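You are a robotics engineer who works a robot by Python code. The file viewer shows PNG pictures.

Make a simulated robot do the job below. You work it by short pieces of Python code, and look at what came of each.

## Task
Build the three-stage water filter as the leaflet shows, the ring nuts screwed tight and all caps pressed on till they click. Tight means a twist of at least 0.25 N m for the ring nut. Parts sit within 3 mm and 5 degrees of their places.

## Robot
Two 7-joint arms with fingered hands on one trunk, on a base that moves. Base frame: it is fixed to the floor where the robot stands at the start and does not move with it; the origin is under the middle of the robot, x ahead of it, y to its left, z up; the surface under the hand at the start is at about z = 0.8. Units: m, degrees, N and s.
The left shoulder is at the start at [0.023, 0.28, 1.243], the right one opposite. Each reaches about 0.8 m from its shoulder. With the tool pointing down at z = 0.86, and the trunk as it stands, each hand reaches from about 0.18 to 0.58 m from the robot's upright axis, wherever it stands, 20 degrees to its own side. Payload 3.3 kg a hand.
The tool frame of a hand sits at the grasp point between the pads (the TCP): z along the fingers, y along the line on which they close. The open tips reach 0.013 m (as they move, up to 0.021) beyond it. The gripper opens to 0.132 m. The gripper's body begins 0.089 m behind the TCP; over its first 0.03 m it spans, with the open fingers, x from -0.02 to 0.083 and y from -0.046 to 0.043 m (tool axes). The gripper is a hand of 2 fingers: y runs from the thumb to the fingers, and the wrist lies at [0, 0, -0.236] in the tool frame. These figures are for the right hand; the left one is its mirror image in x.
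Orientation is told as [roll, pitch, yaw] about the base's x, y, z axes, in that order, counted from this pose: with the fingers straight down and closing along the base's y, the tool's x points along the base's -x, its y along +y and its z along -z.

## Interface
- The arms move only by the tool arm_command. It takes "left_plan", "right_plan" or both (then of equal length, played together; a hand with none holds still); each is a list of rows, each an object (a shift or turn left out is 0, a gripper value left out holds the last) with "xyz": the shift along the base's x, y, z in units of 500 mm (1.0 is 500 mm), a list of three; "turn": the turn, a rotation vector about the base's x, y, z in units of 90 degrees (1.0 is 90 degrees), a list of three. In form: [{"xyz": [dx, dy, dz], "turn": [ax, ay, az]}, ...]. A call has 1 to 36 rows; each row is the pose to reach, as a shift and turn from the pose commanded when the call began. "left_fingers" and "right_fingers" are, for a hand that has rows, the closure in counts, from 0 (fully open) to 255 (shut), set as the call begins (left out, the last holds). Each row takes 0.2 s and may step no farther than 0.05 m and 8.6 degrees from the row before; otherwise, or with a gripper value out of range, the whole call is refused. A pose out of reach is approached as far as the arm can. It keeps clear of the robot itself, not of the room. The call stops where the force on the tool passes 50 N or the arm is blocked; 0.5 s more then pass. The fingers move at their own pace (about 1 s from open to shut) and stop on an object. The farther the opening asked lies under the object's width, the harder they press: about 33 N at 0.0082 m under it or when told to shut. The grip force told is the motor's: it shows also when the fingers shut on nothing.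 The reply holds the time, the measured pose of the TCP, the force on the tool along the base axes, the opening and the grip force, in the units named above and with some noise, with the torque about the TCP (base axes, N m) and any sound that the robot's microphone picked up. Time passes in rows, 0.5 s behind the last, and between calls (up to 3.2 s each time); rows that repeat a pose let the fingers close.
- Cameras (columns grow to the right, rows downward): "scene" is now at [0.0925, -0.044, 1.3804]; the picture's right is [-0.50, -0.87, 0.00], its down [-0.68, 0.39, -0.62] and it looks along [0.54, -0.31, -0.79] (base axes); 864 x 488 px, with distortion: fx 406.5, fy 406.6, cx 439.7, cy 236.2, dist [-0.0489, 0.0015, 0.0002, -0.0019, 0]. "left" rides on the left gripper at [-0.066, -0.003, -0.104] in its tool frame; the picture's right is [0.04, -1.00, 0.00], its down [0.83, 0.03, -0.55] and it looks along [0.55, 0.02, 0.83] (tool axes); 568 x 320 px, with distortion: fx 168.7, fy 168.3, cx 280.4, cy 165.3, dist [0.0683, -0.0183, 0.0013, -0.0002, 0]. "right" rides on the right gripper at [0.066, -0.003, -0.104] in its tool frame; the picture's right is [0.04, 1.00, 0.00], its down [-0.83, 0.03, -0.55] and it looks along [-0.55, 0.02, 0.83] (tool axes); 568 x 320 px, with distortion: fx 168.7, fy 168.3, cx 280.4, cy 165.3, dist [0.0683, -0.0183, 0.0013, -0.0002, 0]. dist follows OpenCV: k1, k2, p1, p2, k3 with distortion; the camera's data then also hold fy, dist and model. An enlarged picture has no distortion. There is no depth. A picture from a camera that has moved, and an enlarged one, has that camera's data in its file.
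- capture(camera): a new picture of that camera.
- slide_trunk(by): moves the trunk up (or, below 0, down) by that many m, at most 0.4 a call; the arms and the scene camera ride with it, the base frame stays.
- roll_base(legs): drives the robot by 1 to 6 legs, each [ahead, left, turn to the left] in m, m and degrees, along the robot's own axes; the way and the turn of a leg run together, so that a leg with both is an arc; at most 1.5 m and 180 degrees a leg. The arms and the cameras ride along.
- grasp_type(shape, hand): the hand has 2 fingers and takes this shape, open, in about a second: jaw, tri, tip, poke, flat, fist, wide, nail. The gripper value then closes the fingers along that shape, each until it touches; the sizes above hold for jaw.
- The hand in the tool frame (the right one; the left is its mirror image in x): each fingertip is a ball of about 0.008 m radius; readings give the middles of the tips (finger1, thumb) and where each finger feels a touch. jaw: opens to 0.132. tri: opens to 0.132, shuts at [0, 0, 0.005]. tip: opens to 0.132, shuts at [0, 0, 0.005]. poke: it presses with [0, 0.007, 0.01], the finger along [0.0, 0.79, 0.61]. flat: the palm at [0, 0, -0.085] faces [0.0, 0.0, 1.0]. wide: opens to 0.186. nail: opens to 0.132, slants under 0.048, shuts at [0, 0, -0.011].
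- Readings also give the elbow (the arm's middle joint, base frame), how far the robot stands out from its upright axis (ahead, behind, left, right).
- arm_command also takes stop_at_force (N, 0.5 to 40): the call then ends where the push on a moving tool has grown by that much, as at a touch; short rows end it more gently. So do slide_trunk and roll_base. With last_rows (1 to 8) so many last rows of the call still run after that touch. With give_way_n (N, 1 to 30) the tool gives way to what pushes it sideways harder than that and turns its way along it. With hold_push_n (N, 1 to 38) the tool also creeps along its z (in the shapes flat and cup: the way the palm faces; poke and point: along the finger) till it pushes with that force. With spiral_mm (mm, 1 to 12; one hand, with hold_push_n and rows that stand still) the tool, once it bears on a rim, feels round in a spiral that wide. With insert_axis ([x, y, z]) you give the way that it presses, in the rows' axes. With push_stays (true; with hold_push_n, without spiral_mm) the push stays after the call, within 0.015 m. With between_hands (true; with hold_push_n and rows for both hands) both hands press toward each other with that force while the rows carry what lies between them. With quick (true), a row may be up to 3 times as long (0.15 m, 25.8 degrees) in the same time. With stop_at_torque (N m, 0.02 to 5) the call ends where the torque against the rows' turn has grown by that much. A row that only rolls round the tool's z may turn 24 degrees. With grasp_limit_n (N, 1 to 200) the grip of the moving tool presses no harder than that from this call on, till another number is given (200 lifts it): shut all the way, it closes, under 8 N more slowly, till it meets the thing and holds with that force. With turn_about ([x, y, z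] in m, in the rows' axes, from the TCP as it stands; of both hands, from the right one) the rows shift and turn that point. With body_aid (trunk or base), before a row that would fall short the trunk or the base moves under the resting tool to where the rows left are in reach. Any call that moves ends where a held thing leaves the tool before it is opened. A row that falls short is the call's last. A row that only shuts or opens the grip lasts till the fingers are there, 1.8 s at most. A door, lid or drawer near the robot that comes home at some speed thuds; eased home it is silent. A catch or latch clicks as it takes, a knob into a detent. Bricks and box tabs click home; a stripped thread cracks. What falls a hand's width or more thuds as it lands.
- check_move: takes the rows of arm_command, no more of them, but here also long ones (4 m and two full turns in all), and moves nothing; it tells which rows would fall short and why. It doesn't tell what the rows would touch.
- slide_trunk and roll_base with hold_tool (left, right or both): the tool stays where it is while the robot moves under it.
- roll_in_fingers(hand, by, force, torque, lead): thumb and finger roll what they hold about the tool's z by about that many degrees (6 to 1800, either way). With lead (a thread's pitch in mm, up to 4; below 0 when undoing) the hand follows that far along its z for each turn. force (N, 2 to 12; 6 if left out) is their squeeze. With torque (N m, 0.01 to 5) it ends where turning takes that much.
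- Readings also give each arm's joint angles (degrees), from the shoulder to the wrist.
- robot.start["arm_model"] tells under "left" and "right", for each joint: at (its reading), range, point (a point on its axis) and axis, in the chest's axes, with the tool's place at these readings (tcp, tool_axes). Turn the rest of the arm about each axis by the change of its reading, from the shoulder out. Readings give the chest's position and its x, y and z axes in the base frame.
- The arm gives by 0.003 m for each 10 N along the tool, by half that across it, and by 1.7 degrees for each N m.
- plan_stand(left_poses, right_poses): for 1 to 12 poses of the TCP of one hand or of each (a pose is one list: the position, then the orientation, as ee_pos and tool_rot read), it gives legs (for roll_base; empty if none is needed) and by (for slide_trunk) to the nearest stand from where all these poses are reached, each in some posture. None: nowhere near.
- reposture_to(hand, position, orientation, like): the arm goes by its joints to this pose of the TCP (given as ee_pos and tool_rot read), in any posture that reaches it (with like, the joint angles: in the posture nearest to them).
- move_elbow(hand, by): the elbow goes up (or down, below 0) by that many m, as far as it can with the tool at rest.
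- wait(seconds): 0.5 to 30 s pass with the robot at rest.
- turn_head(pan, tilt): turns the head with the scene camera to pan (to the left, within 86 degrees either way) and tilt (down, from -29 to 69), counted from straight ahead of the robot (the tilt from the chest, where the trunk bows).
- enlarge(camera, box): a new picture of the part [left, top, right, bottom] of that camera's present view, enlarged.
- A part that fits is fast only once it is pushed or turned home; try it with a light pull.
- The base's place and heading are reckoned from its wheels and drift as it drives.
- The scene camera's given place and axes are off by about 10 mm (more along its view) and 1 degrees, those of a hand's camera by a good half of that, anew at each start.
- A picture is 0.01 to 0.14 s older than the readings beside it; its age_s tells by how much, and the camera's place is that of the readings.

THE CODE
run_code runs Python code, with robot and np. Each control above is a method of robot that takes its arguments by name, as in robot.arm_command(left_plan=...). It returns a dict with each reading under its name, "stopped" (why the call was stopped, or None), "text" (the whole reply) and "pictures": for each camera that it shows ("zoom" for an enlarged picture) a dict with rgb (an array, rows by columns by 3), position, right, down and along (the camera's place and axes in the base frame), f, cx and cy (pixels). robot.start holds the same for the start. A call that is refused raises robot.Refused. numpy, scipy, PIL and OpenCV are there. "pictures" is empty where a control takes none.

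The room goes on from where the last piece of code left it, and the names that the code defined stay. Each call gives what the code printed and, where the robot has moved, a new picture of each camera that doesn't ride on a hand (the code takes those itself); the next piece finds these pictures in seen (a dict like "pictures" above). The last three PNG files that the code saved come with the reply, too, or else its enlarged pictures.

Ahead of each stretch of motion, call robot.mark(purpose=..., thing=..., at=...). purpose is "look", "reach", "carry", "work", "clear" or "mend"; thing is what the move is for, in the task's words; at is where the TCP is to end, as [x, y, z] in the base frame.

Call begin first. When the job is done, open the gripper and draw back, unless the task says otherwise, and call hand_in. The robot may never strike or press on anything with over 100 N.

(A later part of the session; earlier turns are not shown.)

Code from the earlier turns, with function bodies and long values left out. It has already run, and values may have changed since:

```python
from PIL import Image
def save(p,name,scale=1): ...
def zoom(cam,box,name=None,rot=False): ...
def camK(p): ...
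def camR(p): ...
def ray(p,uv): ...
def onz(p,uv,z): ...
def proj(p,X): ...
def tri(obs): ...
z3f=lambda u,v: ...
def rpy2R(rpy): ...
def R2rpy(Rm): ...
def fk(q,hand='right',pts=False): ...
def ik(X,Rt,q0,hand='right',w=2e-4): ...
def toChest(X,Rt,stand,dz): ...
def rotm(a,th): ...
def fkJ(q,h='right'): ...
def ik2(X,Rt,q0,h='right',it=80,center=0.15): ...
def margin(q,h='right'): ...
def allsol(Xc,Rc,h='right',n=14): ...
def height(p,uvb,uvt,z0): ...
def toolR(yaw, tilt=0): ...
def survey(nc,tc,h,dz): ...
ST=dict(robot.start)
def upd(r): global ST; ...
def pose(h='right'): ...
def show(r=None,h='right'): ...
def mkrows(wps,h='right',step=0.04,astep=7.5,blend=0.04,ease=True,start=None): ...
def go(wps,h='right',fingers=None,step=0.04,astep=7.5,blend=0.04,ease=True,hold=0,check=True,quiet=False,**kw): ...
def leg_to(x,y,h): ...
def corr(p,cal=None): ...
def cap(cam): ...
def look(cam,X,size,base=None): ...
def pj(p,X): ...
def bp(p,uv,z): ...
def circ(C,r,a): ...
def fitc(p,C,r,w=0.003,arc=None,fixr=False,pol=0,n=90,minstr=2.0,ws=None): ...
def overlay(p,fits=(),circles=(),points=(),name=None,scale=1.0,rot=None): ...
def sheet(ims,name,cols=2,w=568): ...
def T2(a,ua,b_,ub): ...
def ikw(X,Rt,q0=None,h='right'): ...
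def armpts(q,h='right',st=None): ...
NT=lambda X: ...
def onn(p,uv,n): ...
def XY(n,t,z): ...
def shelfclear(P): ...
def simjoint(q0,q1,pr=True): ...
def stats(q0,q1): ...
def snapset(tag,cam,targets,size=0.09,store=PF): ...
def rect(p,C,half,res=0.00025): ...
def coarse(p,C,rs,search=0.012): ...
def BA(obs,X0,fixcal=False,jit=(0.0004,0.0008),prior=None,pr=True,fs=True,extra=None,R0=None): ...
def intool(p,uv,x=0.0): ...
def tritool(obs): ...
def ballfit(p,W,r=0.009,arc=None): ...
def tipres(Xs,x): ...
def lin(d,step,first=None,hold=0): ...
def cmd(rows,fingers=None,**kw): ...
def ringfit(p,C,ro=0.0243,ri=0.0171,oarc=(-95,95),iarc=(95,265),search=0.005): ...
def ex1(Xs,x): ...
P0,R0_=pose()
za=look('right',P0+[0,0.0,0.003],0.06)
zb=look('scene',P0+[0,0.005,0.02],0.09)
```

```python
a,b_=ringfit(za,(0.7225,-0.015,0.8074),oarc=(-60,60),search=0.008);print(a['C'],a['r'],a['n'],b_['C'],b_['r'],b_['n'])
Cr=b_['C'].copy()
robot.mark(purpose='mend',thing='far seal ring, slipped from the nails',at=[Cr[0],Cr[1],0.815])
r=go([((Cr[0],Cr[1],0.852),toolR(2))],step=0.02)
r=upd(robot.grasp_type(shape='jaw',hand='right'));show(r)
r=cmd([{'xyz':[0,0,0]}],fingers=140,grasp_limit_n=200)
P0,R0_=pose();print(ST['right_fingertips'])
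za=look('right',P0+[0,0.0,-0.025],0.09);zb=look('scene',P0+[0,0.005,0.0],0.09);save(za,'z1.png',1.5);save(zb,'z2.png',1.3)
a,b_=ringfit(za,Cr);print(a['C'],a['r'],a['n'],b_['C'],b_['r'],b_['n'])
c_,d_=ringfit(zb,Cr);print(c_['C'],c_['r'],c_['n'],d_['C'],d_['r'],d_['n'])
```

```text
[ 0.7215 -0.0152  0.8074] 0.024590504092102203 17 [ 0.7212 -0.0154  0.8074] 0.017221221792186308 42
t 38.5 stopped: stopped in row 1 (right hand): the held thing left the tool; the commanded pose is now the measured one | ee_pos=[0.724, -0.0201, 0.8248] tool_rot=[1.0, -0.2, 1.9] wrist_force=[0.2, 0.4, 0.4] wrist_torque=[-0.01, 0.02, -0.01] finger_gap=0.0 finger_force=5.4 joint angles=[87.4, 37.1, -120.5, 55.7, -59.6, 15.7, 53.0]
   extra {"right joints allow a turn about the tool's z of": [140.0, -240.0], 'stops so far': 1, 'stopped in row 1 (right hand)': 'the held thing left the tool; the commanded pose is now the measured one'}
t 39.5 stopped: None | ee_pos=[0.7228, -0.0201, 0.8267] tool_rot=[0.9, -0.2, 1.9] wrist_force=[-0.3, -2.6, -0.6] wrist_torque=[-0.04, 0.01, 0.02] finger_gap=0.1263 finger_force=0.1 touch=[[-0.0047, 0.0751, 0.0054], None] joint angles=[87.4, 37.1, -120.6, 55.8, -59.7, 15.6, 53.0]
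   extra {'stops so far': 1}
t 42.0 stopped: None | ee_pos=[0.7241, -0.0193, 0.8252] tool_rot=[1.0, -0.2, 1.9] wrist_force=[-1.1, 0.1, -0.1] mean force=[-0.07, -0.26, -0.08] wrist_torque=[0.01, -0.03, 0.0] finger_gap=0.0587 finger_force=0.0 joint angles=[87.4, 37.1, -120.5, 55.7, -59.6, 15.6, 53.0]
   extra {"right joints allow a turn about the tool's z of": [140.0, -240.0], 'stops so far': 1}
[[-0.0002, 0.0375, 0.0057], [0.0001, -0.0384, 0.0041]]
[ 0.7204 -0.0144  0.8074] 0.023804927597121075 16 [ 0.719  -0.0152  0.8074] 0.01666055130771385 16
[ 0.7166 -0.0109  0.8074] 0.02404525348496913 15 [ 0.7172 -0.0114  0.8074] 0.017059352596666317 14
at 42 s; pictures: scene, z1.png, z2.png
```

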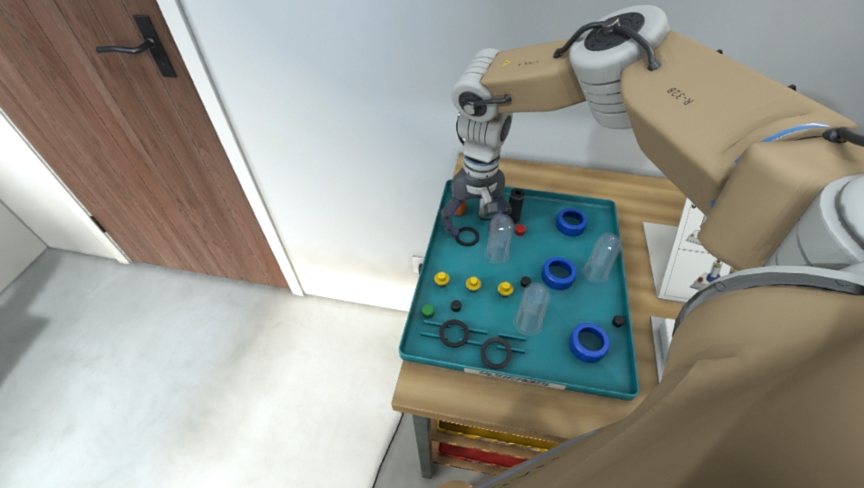

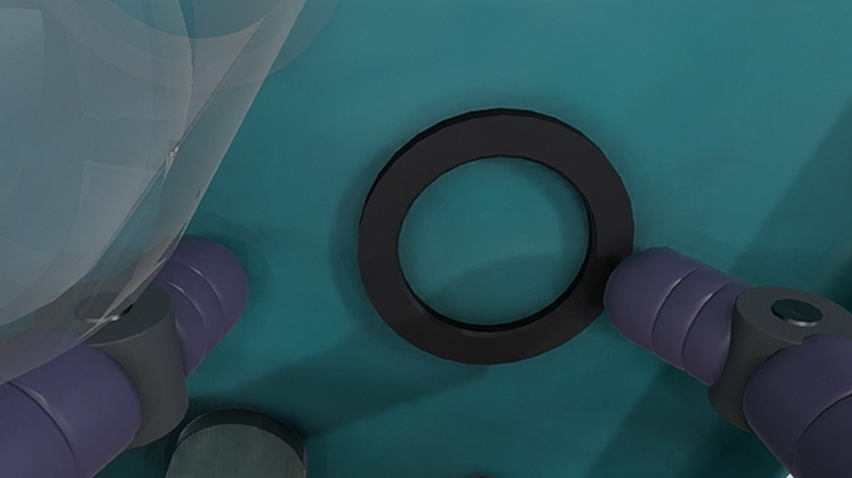

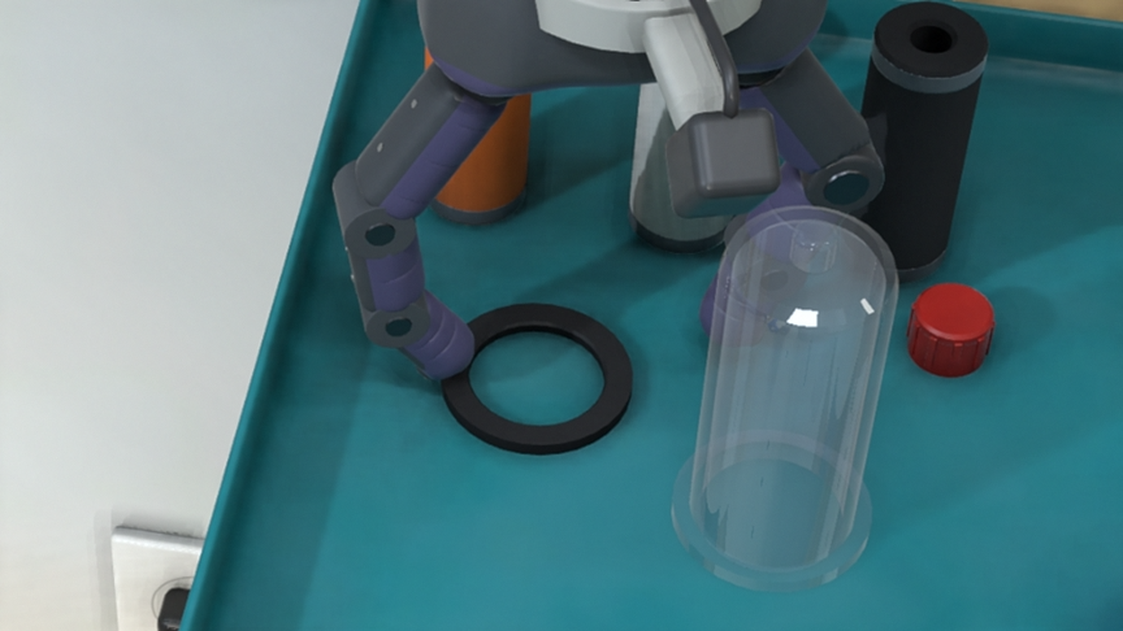

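```python
def go(wps,h='right',fingers=None,step=0.04,astep=7.5,blend=0.04,ease=True,hold=0,check=True,quiet=False,**kw):
    rows=mkrows(wps,h,step,astep,blend,ease);rows+= [rows[-1]]*hold
    if check:
        t=robot.check_move(**{h+'_plan':rows})['text']
        if not t.startswith('every row'): raise RuntimeError(t)
    args={h+'_plan':rows,**kw}
    if fingers is not None: args[h+'_fingers']=int(fingers)
    r=upd(robot.arm_command(**args))
    if not quiet: show(r,h)
    if r['stopped'] and not ('stop_at_force' in kw or 'stop_at_torque' in kw): raise RuntimeError(r['stopped'])
    if 'leant' in r['text']: raise RuntimeError(r['text'])
    return r
def cmd(rows,fingers=None,**kw):
    if fingers is not None: kw['right_fingers']=int(fingers)
    r=upd(robot.arm_command(right_plan=rows,**kw));show(r)
    if r['stopped'] and not ('stop_at_force' in kw or 'stop_at_torque' in kw or 'spiral_mm' in kw): raise RuntimeError(r['stopped'])
    return r
def show(r=None,h='right'):
    r=r or ST
    keys=[k for k in r if k.startswith(h+'_') and 'shape' not in k and 'elbow' not in k]
    print('t',r.get('time'),'STOP:'+r['stopped'][:110] if r.get('stopped') else '','|',' '.join(f"{k[len(h)+1:]}={r[k]}" for k in keys))
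    ex={k:r[k] for k in r if not k.startswith(('left_','right_','stopped','right joints allow','left joints allow')) and k not in('stops so far','text','time','pictures','arm_model','trunk travel left (down, up)','robot x, y, heading','stands out','chest position','chest axes','head pan, tilt')}
    if ex: print('   extra',ex)
a,b_=ringfit(za,Cr+[0,0.007,0],oarc=(-90,40),search=0.008);print(a['C'],a['r'],a['n'],b_['C'],b_['r'],b_['n'])
c_,d_=ringfit(zb,Cr+[0,0.007,0],search=0.008);print(c_['C'],c_['r'],c_['n'],d_['C'],d_['r'],d_['n'])
zf=look('scene',P0+R0_@[0,0.04,0],0.03);Image.fromarray(zf['rgb'][100:400,250:650]).resize((1200,900),Image.LANCZOS).save('z1.png')
```

```text
[ 0.7225 -0.008   0.8074] 0.024695280295121236 32 [ 0.7223 -0.0082  0.8074] 0.017231083721939357 41
[ 0.7231 -0.0073  0.8074] 0.02428204211401121 38 [ 0.7227 -0.0072  0.8074] 0.017146461838550682 42
at 42 s; pictures: z1.png
```

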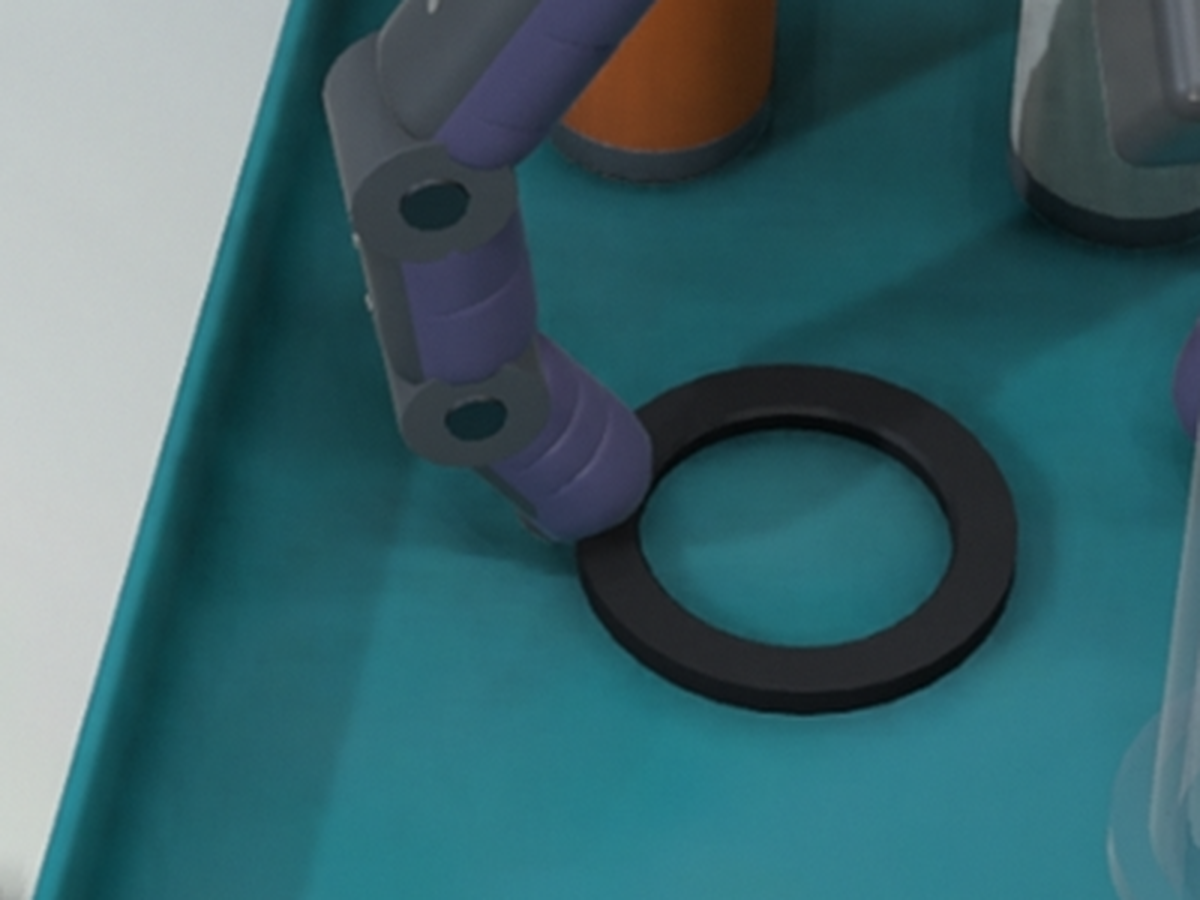

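```python
r=go([((0.7225,-0.0075,0.8225),rpy2R([1.0,0,2]))],step=0.007,fingers=148)
P0,R0_=pose()
r=cmd(lin([0.7225-P0[0],-0.0075-P0[1],0.814-P0[2]],0.001,first=(0.003,0.003)),stop_at_force=4)
P0,R0_=pose()
za=look('right',P0+[0,0.0,-0.01],0.06);zb=look('scene',P0+[0,0.005,0.0],0.09);save(za,'z1.png',1.5);save(zb,'z2.png',1.3)
```

```text
t 42.9  | ee_pos=[0.721, -0.0074, 0.8226] tool_rot=[1.0, -0.2, 1.9] wrist_force=[0.6, -0.5, 0.3] wrist_torque=[-0.01, 0.0, 0.03] finger_gap=0.0552 finger_force=0.2 fingertips=[[0.0005, 0.0345, 0.0048], [-0.0001, -0.0356, 0.0039]] joint angles=[86.8, 35.2, -120.1, 54.7, -59.7, 15.5, 54.0]
t 44.6 STOP:stopped in row 6 (right hand): the force on the tool changed by as much as was asked; the commanded pose now l | ee_pos=[0.7221, -0.0074, 0.8186] tool_rot=[0.8, -0.3, 2.0] wrist_force=[-0.3, 0.3, 2.9] wrist_torque=[-0.12, 0.0, -0.05] finger_gap=0.0545 finger_force=0.1 fingertips=[[0.0006, 0.0358, 0.0047], [-0.0002, -0.0366, 0.0047]] touch=[None, [0.0013, -0.0402, 0.0135]] joint angles=[86.0, 34.3, -120.4, 52.7, -59.4, 16.2, 53.4]
at 45 s; pictures: scene, z1.png, z2.png
```

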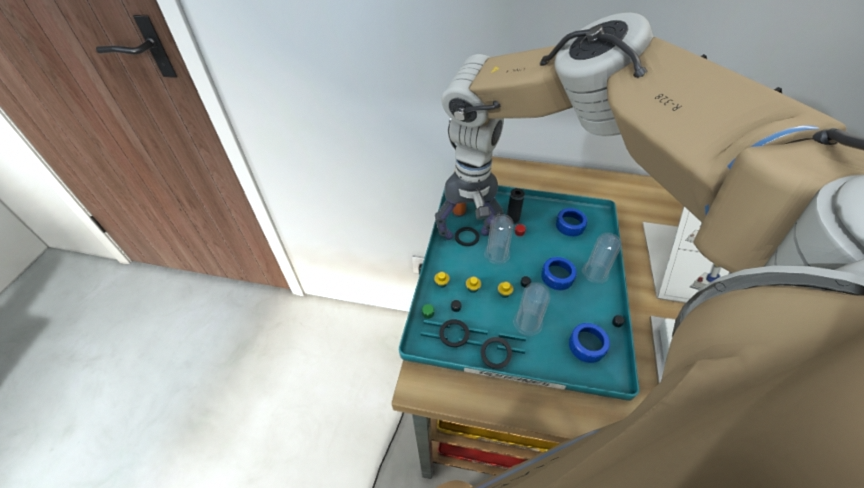

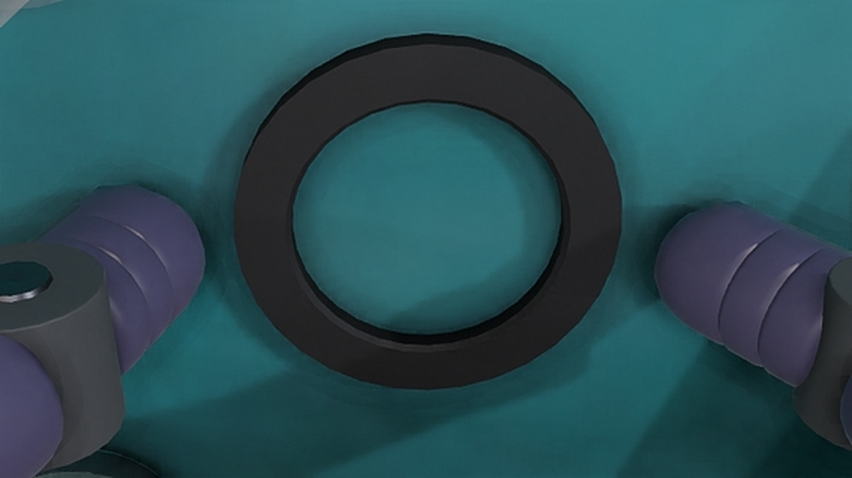

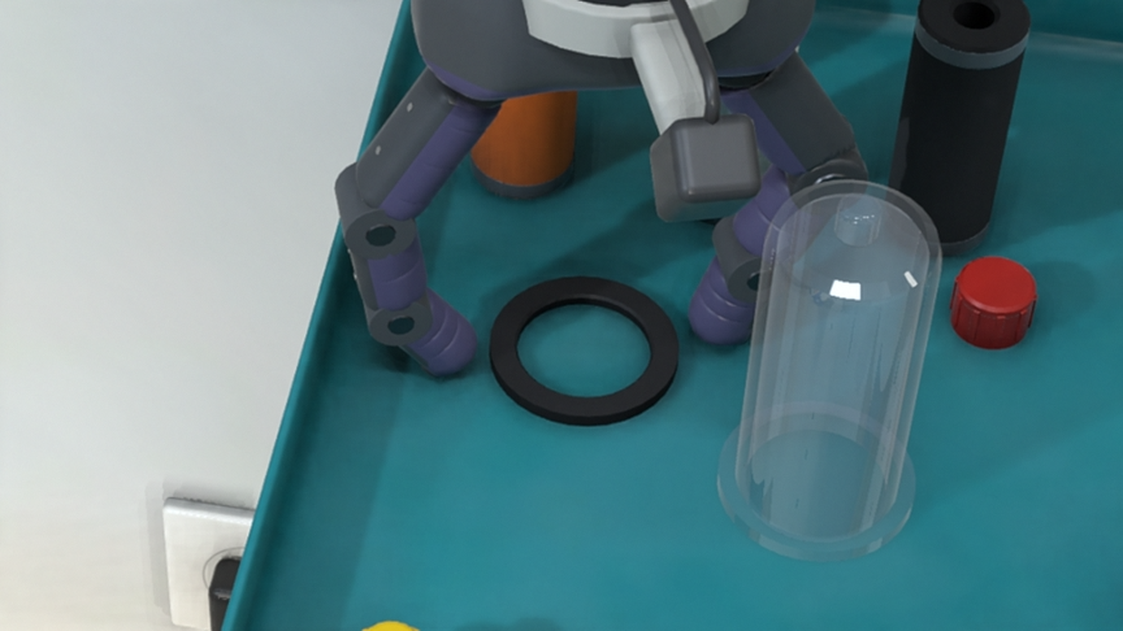

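```python
r=cmd([{'xyz':[0,0,-0.001/0.5],'turn':[-0.8/90,0,0]}]*3,hold_push_n=7)
r=cmd([{'xyz':[0,0,0]}]*5,fingers=255,grasp_limit_n=4,hold_push_n=7)
P0,R0_=pose()
za=look('right',P0+[0,0.0,-0.01],0.06);save(za,'z1.png',1.5)
```

```text
t 45.7  | ee_pos=[0.7222, -0.0069, 0.8183] tool_rot=[0.2, -0.1, 1.9] wrist_force=[-1.7, -0.1, 6.6] mean force=[0.44, -0.52, 6.3] wrist_torque=[0.12, 0.04, 0.04] finger_gap=0.0558 finger_force=0.0 fingertips=[[-0.0007, 0.0351, 0.0058], [-0.0003, -0.0373, 0.0039]] touch=[[0.0015, 0.0355, 0.0142], [0.0012, -0.0406, 0.0134]] joint angles=[85.7, 33.1, -120.8, 51.2, -59.7, 16.8, 53.3]
t 47.2  | ee_pos=[0.7225, -0.0068, 0.8183] tool_rot=[0.1, -0.1, 1.9] wrist_force=[-1.2, -0.5, 4.5] mean force=[-0.39, -0.84, 7.42] wrist_torque=[-0.05, -0.02, 0.01] finger_gap=0.0407 finger_force=4.0 fingertips=[[-0.0001, 0.0269, 0.0053], [-0.0001, -0.0281, 0.0043]] touch=[[0.0008, 0.0237, 0.0098], [0.0002, -0.027, 0.0118]] joint angles=[85.8, 33.2, -120.8, 51.5, -59.9, 16.6, 53.3]
at 47 s; pictures: scene, z1.png
```

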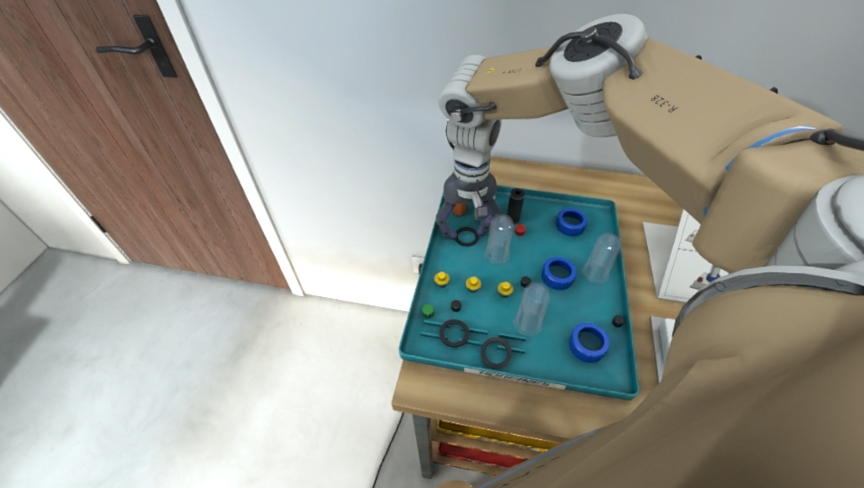

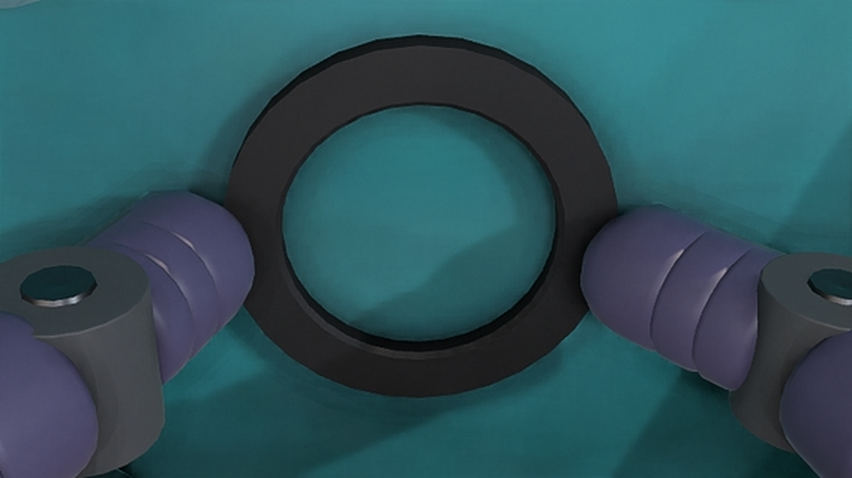

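```python
a,b_=ringfit(za,(0.7225,-0.007,0.8074),oarc=(-60,60),search=0.003);print(a['C'],a['r'],a['n'],b_['C'],b_['r'],b_['n'])
r=cmd([{'xyz':[0,0,0]}]*3,fingers=255,grasp_limit_n=1.5)
P0,R0_=pose()
za=look('right',P0+[0,0.0,-0.01],0.06);zb=look('scene',P0+[0,0.0,-0.01],0.03);save(za,'z1.png',1.5);Image.fromarray(zb['rgb'][120:370,210:660]).resize((1350,750),Image.LANCZOS).save('z2.png')
a,b_=ringfit(za,(0.7225,-0.007,0.8074),oarc=(-60,60),search=0.003);print(a['C'],a['r'],a['n'],b_['C'],b_['r'],b_['n'])
```

```text
[ 0.7228 -0.0081  0.8074] 0.024628313426676183 30 [ 0.7224 -0.0082  0.8074] 0.0171949333282126 42
t 48.0  | ee_pos=[0.7224, -0.0067, 0.8186] tool_rot=[0.1, -0.1, 1.9] wrist_force=[-1.3, -1.5, 6.0] mean force=[-0.32, -0.7, 5.45] wrist_torque=[-0.13, -0.03, 0.02] finger_gap=0.0393 finger_force=1.7 fingertips=[[0.0005, 0.0279, 0.0047], [0.0005, -0.0275, 0.0044]] touch=[[0.001, 0.0252, 0.0113], [-0.0003, -0.0282, 0.0124]] joint angles=[85.9, 33.3, -120.7, 51.5, -59.9, 16.6, 53.3]
[ 0.7227 -0.0081  0.8074] 0.02461140897884689 30 [ 0.7224 -0.0082  0.8074] 0.017203259635018144 42
at 48 s; pictures: scene, z1.png, z2.png
```

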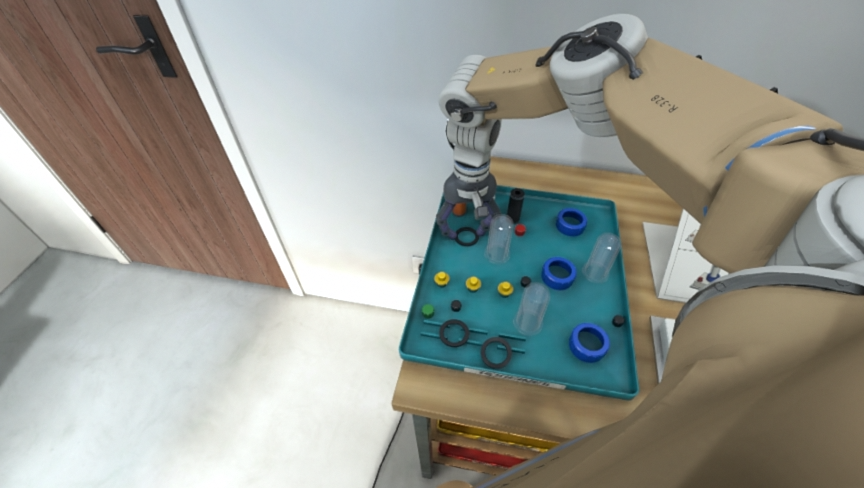

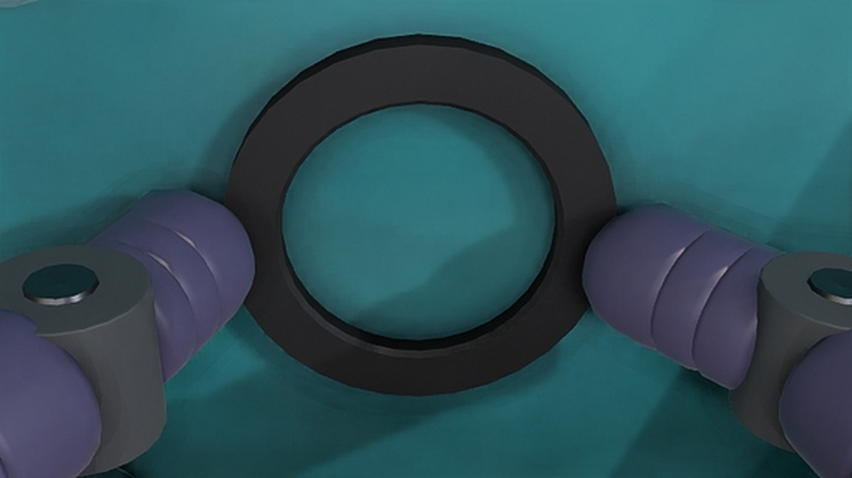

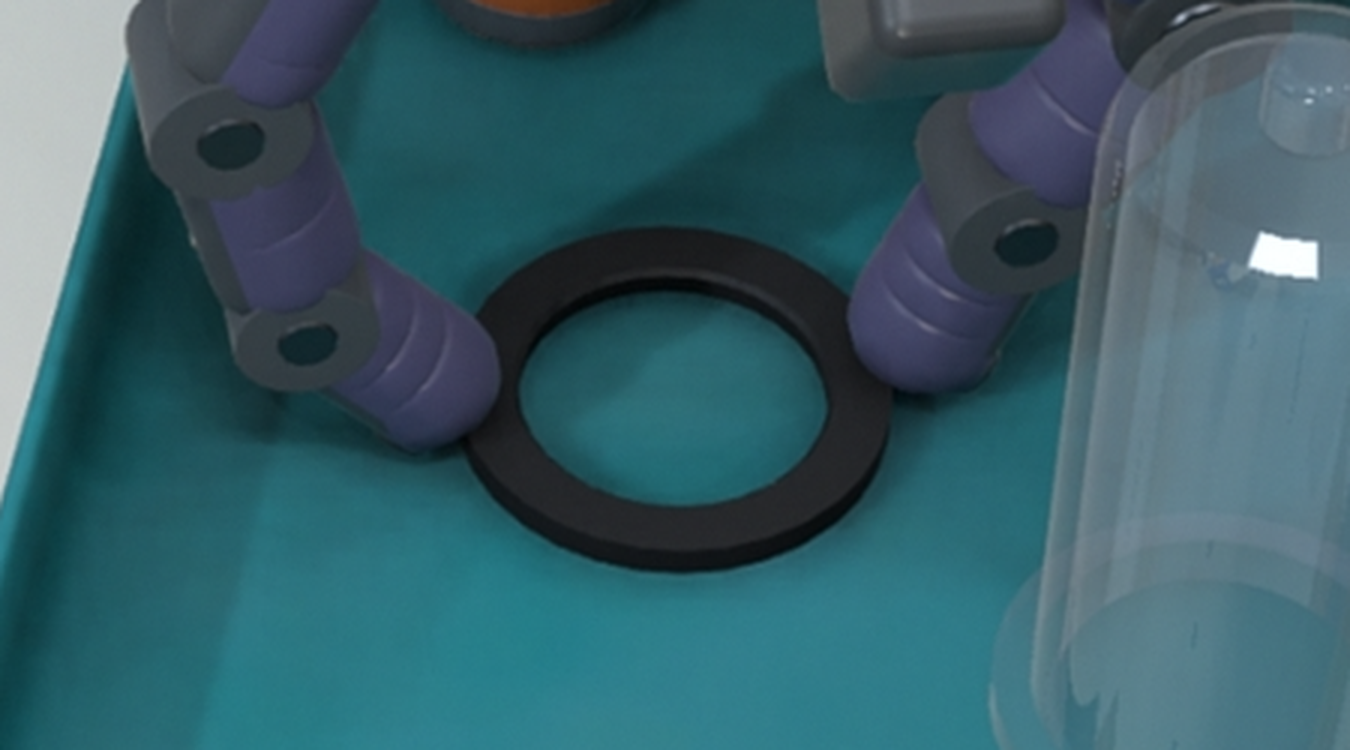

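```python
robot.mark(purpose='mend',thing='far seal ring, new pinch with the nails',at=[0.7225,-0.013,0.804])
r=cmd([{'xyz':[0,0,0.0014/0.5]},{'xyz':[0,-0.003/0.5,0.0016/0.5]},{'xyz':[0,-0.006/0.5,0.0016/0.5]}])
r=cmd([{'xyz':[0,0,0]}],fingers=140,grasp_limit_n=200)
P0,R0_=pose()
r=go([((P0[0],P0[1],0.848),None)],step=0.02)
assert ST['right_ee_pos'][2]>0.843
r=upd(robot.grasp_type(shape='nail',hand='right'));show(r)
r=cmd([{'xyz':[0,0,0]}],fingers=161)
P0,R0_=pose()
za=look('right',(0.7225,-0.013,0.8074),0.08);zb=look('scene',P0+[0,0.005,-0.02],0.09);save(za,'z1.png',1.5);save(zb,'z2.png',1.3)
a,b_=ringfit(za,(0.7225,-0.013,0.8074));print(a['C'],a['r'],a['n'],b_['C'],b_['r'],b_['n'])
c_,d_=ringfit(zb,(0.7225,-0.013,0.8074));print(c_['C'],c_['r'],c_['n'],d_['C'],d_['r'],d_['n'])
```

```text
t 48.9  | ee_pos=[0.7224, -0.0109, 0.82] tool_rot=[0.3, -0.2, 1.9] wrist_force=[-0.4, 1.1, 2.0] wrist_torque=[0.08, -0.01, 0.02] finger_gap=0.0388 finger_force=2.0 fingertips=[[0.0005, 0.0279, 0.0047], [-0.0005, -0.0259, 0.0038]] touch=[[0.0004, 0.0248, 0.0127], [-0.0013, -0.0228, 0.0104]] joint angles=[86.2, 34.9, -120.3, 53.6, -59.8, 15.7, 53.3]
t 49.9  | ee_pos=[0.7226, -0.0133, 0.8184] tool_rot=[0.3, -0.1, 1.9] wrist_force=[-1.1, -0.1, 0.6] mean force=[0.16, 0.36, 0.82] wrist_torque=[0.02, 0.0, 0.02] finger_gap=0.0604 finger_force=0.1 fingertips=[[0.0002, 0.0379, 0.0055], [0.0001, -0.0376, 0.0047]] joint angles=[86.1, 34.9, -120.4, 53.4, -59.8, 15.7, 53.3]
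t 50.8  | ee_pos=[0.7229, -0.0111, 0.8476] tool_rot=[0.4, -0.2, 1.9] wrist_force=[0.0, -1.1, 0.2] wrist_torque=[0.0, 0.04, -0.01] finger_gap=0.0604 finger_force=0.0 fingertips=[[0.0002, 0.0379, 0.0055], [0.0001, -0.0376, 0.0047]] joint angles=[90.2, 36.9, -119.2, 57.6, -63.7, 14.9, 53.8]
t 51.7  | ee_pos=[0.7224, -0.0114, 0.8477] tool_rot=[0.4, -0.1, 1.9] wrist_force=[0.5, -0.1, -0.5] wrist_torque=[-0.03, 0.0, -0.01] finger_gap=0.1311 finger_force=0.0 fingertips=[[0.0, 0.0732, 0.0042], [0.0004, -0.0738, 0.0048]] joint angles=[90.1, 36.8, -119.2, 57.4, -63.7, 15.0, 53.8]
t 54.1  | ee_pos=[0.7225, -0.0114, 0.8477] tool_rot=[0.4, -0.1, 1.9] wrist_force=[-0.6, -1.3, 0.4] mean force=[0.05, 0.08, -0.15] wrist_torque=[-0.04, -0.01, 0.0] finger_gap=0.0477 finger_force=0.0 fingertips=[[-0.0003, 0.0312, -0.0098], [-0.0002, -0.0323, -0.0099]] joint angles=[90.1, 36.8, -119.2, 57.4, -63.7, 15.0, 53.8]
[ 0.722  -0.0117  0.8074] 0.024467797980569063 47 [ 0.7217 -0.0118  0.8074] 0.017160477182113488 42
[ 0.7223 -0.0107  0.8074] 0.024242291277144785 47 [ 0.7218 -0.0106  0.8074] 0.017105533328641 42
at 54 s; pictures: scene, z1.png, z2.png
```

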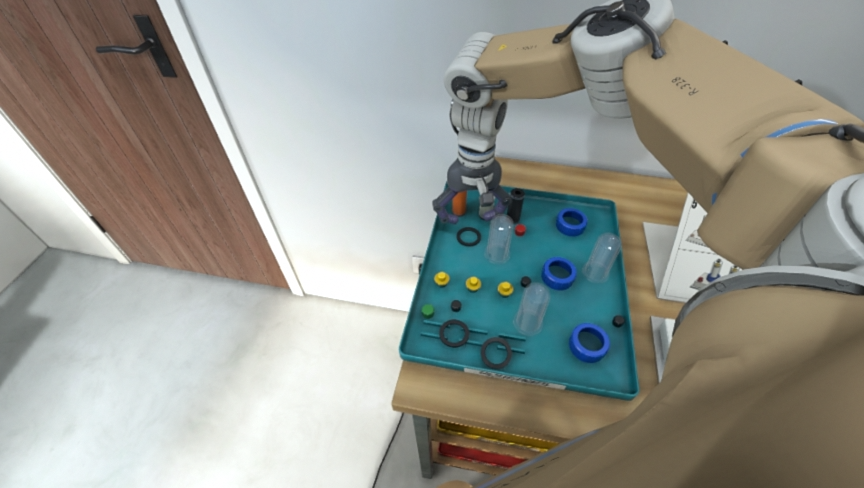

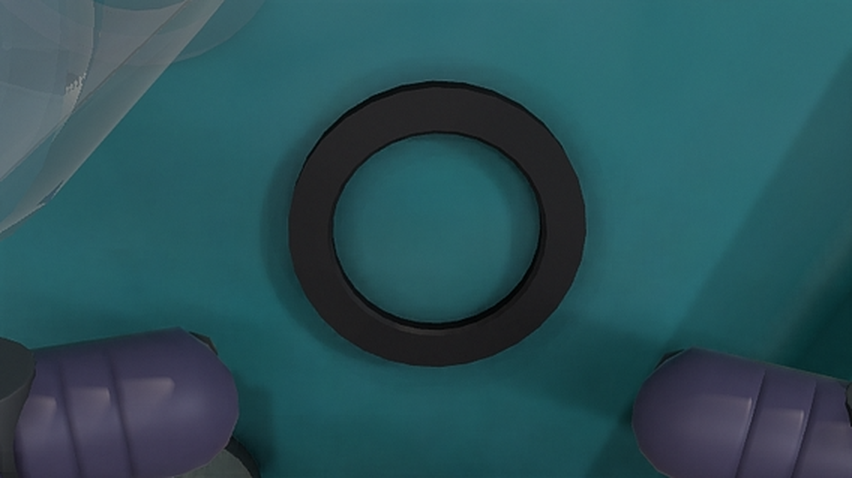

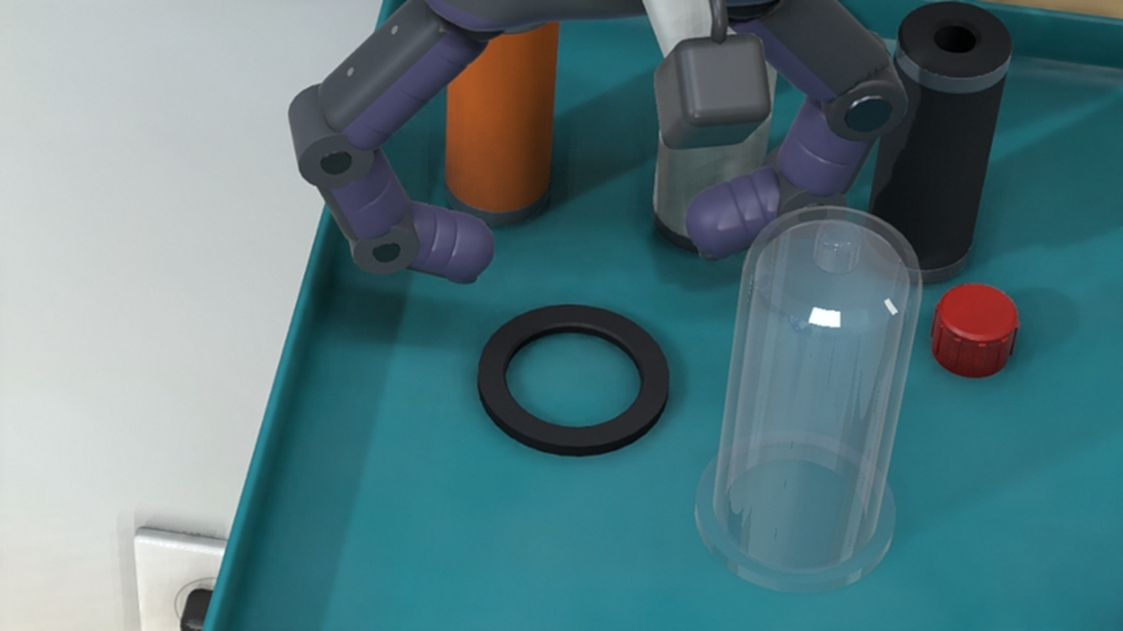

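```python
T=np.array([0.722,-0.0112])
r=go([((T[0],T[1]-0.0005,0.8085),rpy2R([0.5,0,2]))],step=0.015)
P0,R0_=pose()
r=cmd(lin([T[0]-P0[0],T[1]-P0[1],0.8005-P0[2]],0.001,first=(0.004,0.002)),stop_at_force=3)
r=cmd([{'xyz':[0,0,0]}]*2,hold_push_n=3)
r=cmd([{'xyz':[0,0,0]}]*5,fingers=255,grasp_limit_n=5,hold_push_n=3)
r=cmd(lin([0,0,0.0024],0.0004))
P0,R0_=pose()
za=look('right',P0+[0,0.0,0.003],0.06);save(za,'z1.png',1.5)
```

```text
t 55.2  | ee_pos=[0.7234, -0.0126, 0.8091] tool_rot=[0.3, 0.0, 1.9] wrist_force=[-0.7, -0.2, 1.4] wrist_torque=[0.0, -0.01, -0.02] finger_gap=0.049 finger_force=0.1 fingertips=[[0.0004, 0.0316, -0.0092], [0.0001, -0.0334, -0.0115]] joint angles=[84.2, 34.1, -119.7, 51.1, -59.2, 15.7, 52.2]
t 57.2 STOP:stopped in row 7 (right hand): the force on the tool changed by as much as was asked; the commanded pose now l | ee_pos=[0.7206, -0.0114, 0.8014] tool_rot=[0.4, -0.1, 1.9] wrist_force=[1.1, -1.2, 1.2] wrist_torque=[-0.01, 0.0, 0.01] finger_gap=0.0487 finger_force=0.1 fingertips=[[-0.0004, 0.032, -0.0114], [0.0001, -0.0334, -0.0115]] touch=[[0.0009, 0.0284, -0.0016], [0.0011, -0.0282, -0.0027]] joint angles=[83.2, 33.4, -119.7, 49.9, -58.5, 15.8, 52.2]
t 57.8  | ee_pos=[0.7207, -0.0115, 0.8015] tool_rot=[0.4, -0.1, 1.9] wrist_force=[-1.0, -0.3, 1.7] mean force=[-0.31, -0.26, 1.69] wrist_torque=[0.05, -0.01, -0.01] finger_gap=0.0493 finger_force=0.0 fingertips=[[0.0, 0.0325, -0.0099], [0.0001, -0.0334, -0.0115]] touch=[[0.0007, 0.0274, -0.0026], None] joint angles=[83.2, 33.4, -119.7, 50.0, -58.5, 15.8, 52.2]
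t 59.4  | ee_pos=[0.7208, -0.0115, 0.8011] tool_rot=[0.4, -0.1, 1.9] wrist_force=[1.6, -1.2, 3.5] mean force=[0.83, -0.36, 2.85] wrist_torque=[0.01, 0.04, 0.0] finger_gap=0.0416 finger_force=4.6 fingertips=[[0.0002, 0.0281, -0.0114], [0.0003, -0.0283, -0.0112]] touch=[[0.0017, 0.0251, -0.0059], [-0.0008, -0.0231, -0.0065]] joint angles=[83.1, 33.5, -119.6, 50.0, -58.4, 15.7, 52.2]
t 60.6  | ee_pos=[0.7221, -0.0114, 0.8038] tool_rot=[0.3, 0.1, 2.2] wrist_force=[0.0, 0.8, 0.4] wrist_torque=[0.01, -0.02, -0.06] finger_gap=0.0415 finger_force=4.8 fingertips=[[-0.0004, 0.0294, -0.011], [0.0003, -0.0283, -0.0112]] touch=[[0.0013, 0.0242, -0.0039], [-0.0007, -0.0233, -0.0048]] joint angles=[83.3, 33.4, -119.6, 50.1, -58.8, 15.9, 51.9]
at 61 s; pictures: scene, z1.png
```

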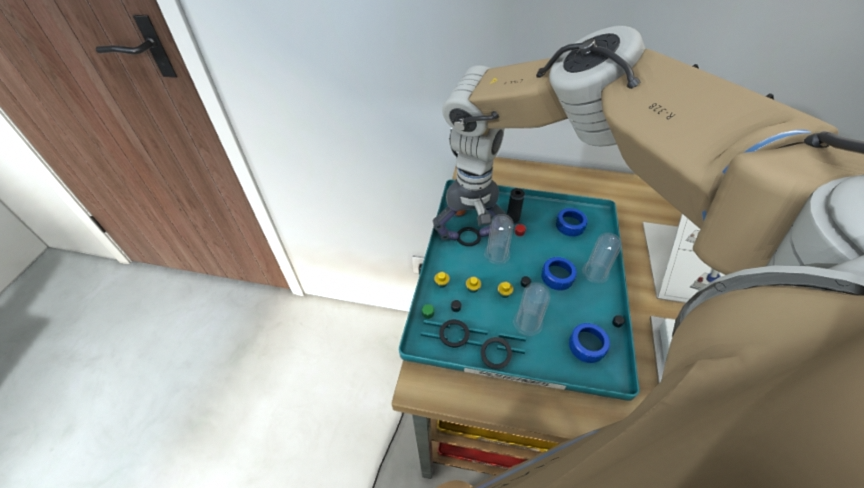

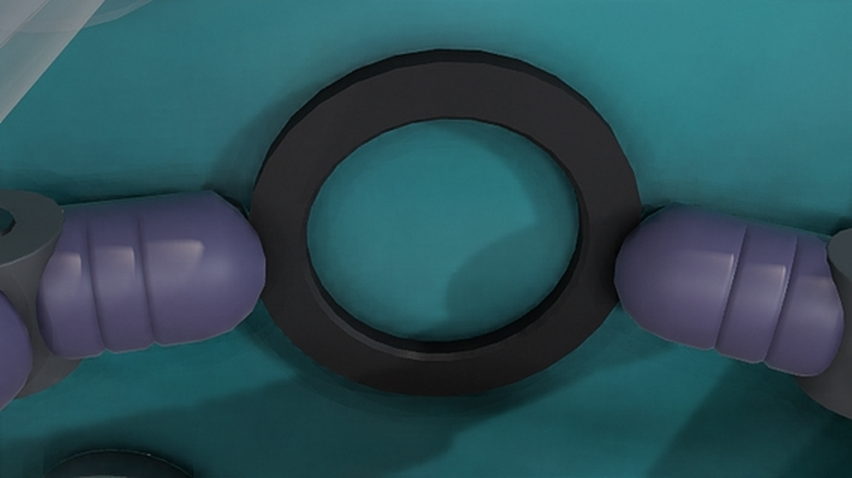

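```python
def ringtool(p,zt=-0.005):
    P,Rt=p['tcp'];C=P+Rt@[0,0,zt]
    a,b_=ringfit(p,C,oarc=(-60,60),search=0.004)
    # scale along the ray so the inner radius is the known one
    o=corr(p)['position'];Cc=o+(b_['C']-o)*0.01718/b_['r']
    return Rt.T@(Cc-P),Cc,b_['n']
print(ringtool(za))
r=cmd(lin([0,0,0.005],0.001,hold=1))
P0,R0_=pose()
za=look('right',P0+[0,0.0,0.003],0.06);save(za,'z1.png',1.5);print(ringtool(za))
zb=look('scene',P0+[0,0.0,0.0],0.03);Image.fromarray(zb['rgb'][120:370,210:660]).resize((1350,750),Image.LANCZOS).save('z2.png')
```

```text
(array([ 0.0004,  0.0016, -0.0047]), array([ 0.7216, -0.0098,  0.8085]), np.int64(39))
t 61.9  | ee_pos=[0.7199, -0.0119, 0.8077] tool_rot=[0.3, 0.0, 2.2] wrist_force=[0.0, 0.1, -0.1] wrist_torque=[0.02, 0.02, -0.02] finger_gap=0.0415 finger_force=5.4 fingertips=[[-0.0004, 0.0294, -0.011], [-0.0009, -0.0286, -0.0121]] touch=[[0.0014, 0.0257, -0.0039], [-0.0009, -0.023, -0.0054]] joint angles=[84.1, 34.0, -119.4, 51.0, -59.4, 15.6, 51.9]
Traceback (most recent call last):
  File "code51", line 11, in <module>
    za=look('right',P0+[0,0.0,0.003],0.06);save(za,'z1.png',1.5);print(ringtool(za))
                                                                       ~~~~~~~~^^^^
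  File "code51", line 4, in ringtool
    a,b_=ringfit(p,C,oarc=(-60,60),search=0.004)
         ~~~~~~~^^^^^^^^^^^^^^^^^^^^^^^^^^^^^^^^
  File "code40", line 4, in ringfit
    a=fitc(p,C,ro,w=0.001,arc=oarc,pol=1);b_=fitc(p,C,ri,w=0.001,arc=iarc,pol=-1);return a,b_
  File "code17", line 51, in fitc
    I=rng.choice(len(B),3,replace=False);A=np.c_[2*B[I],np.ones(3)]
ValueError: Cannot take a larger sample than population when replace is False
at 62 s; pictures: scene, z1.png
```

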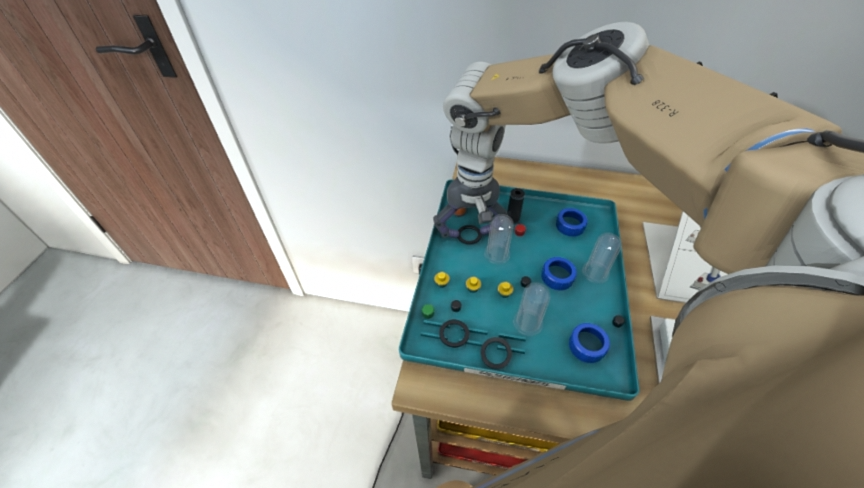

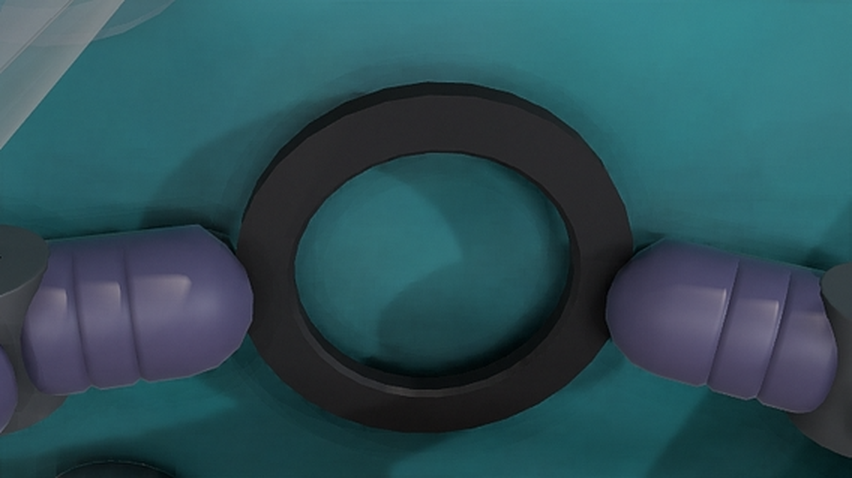

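```python
def ringtool(p,zt=-0.005,ri=0.01718):
    P,Rt=p['tcp'];C=P+Rt@[0,0,zt]
    C=coarse(p,C,[(0.0244,1,(-50,50)),(ri,-1,(100,260))],0.005)
    b_=fitc(p,C,ri,w=0.0015,arc=(95,265),pol=-1)
    o=corr(p)['position'];Cc=o+(b_['C']-o)*ri/b_['r']
    return Rt.T@(Cc-P),Cc,b_['n']
robot.mark(purpose='carry',thing='seal ring to the manifold',at=XY(0.56,0.16,0.945).tolist())
r=go([((P0[0],P0[1],0.93),None),(XY(0.555,0.16,0.945),toolR(24))],step=0.025,astep=4,blend=0.02)
P0,R0_=pose()
za=look('right',P0+[0,0.0,0.003],0.06);save(za,'z1.png',1.5)
try: print(ringtool(za))
except Exception as e: print(e)
S1=cap('scene');Sc=corr(S1)
zl=zoom('scene',[380,370,580,488],'z2.png');zl['cam']='scene'
print('corner',NT(onz(Sc,(393,403),0.80)),'edge',NT(onz(Sc,(545,433),0.80)),'leg',NT(onz(Sc,(427,478),0.0)))
```

```text
t 64.8  | ee_pos=[0.5774, -0.0159, 0.945] tool_rot=[0.3, -0.1, 24.1] wrist_force=[0.0, -0.8, -0.2] wrist_torque=[0.02, 0.0, 0.01] finger_gap=0.0415 finger_force=4.6 fingertips=[[-0.0004, 0.0294, -0.011], [0.0001, -0.0275, -0.0125]] touch=[[0.0025, 0.0263, -0.0024], [-0.0013, -0.0227, -0.0047]] joint angles=[111.8, 53.3, -118.9, 116.5, -73.7, 5.9, 68.1]
(array([-0.0022,  0.0001, -0.0056]), array([ 0.5794, -0.015 ,  0.9506]), np.int64(39))
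corner [[0.352  0.2715 0.8   ]] edge [[0.3502 0.0498 0.8   ]] leg [[0.4064 0.2546 0.    ]]
at 65 s; pictures: scene, z1.png, z2.png
```

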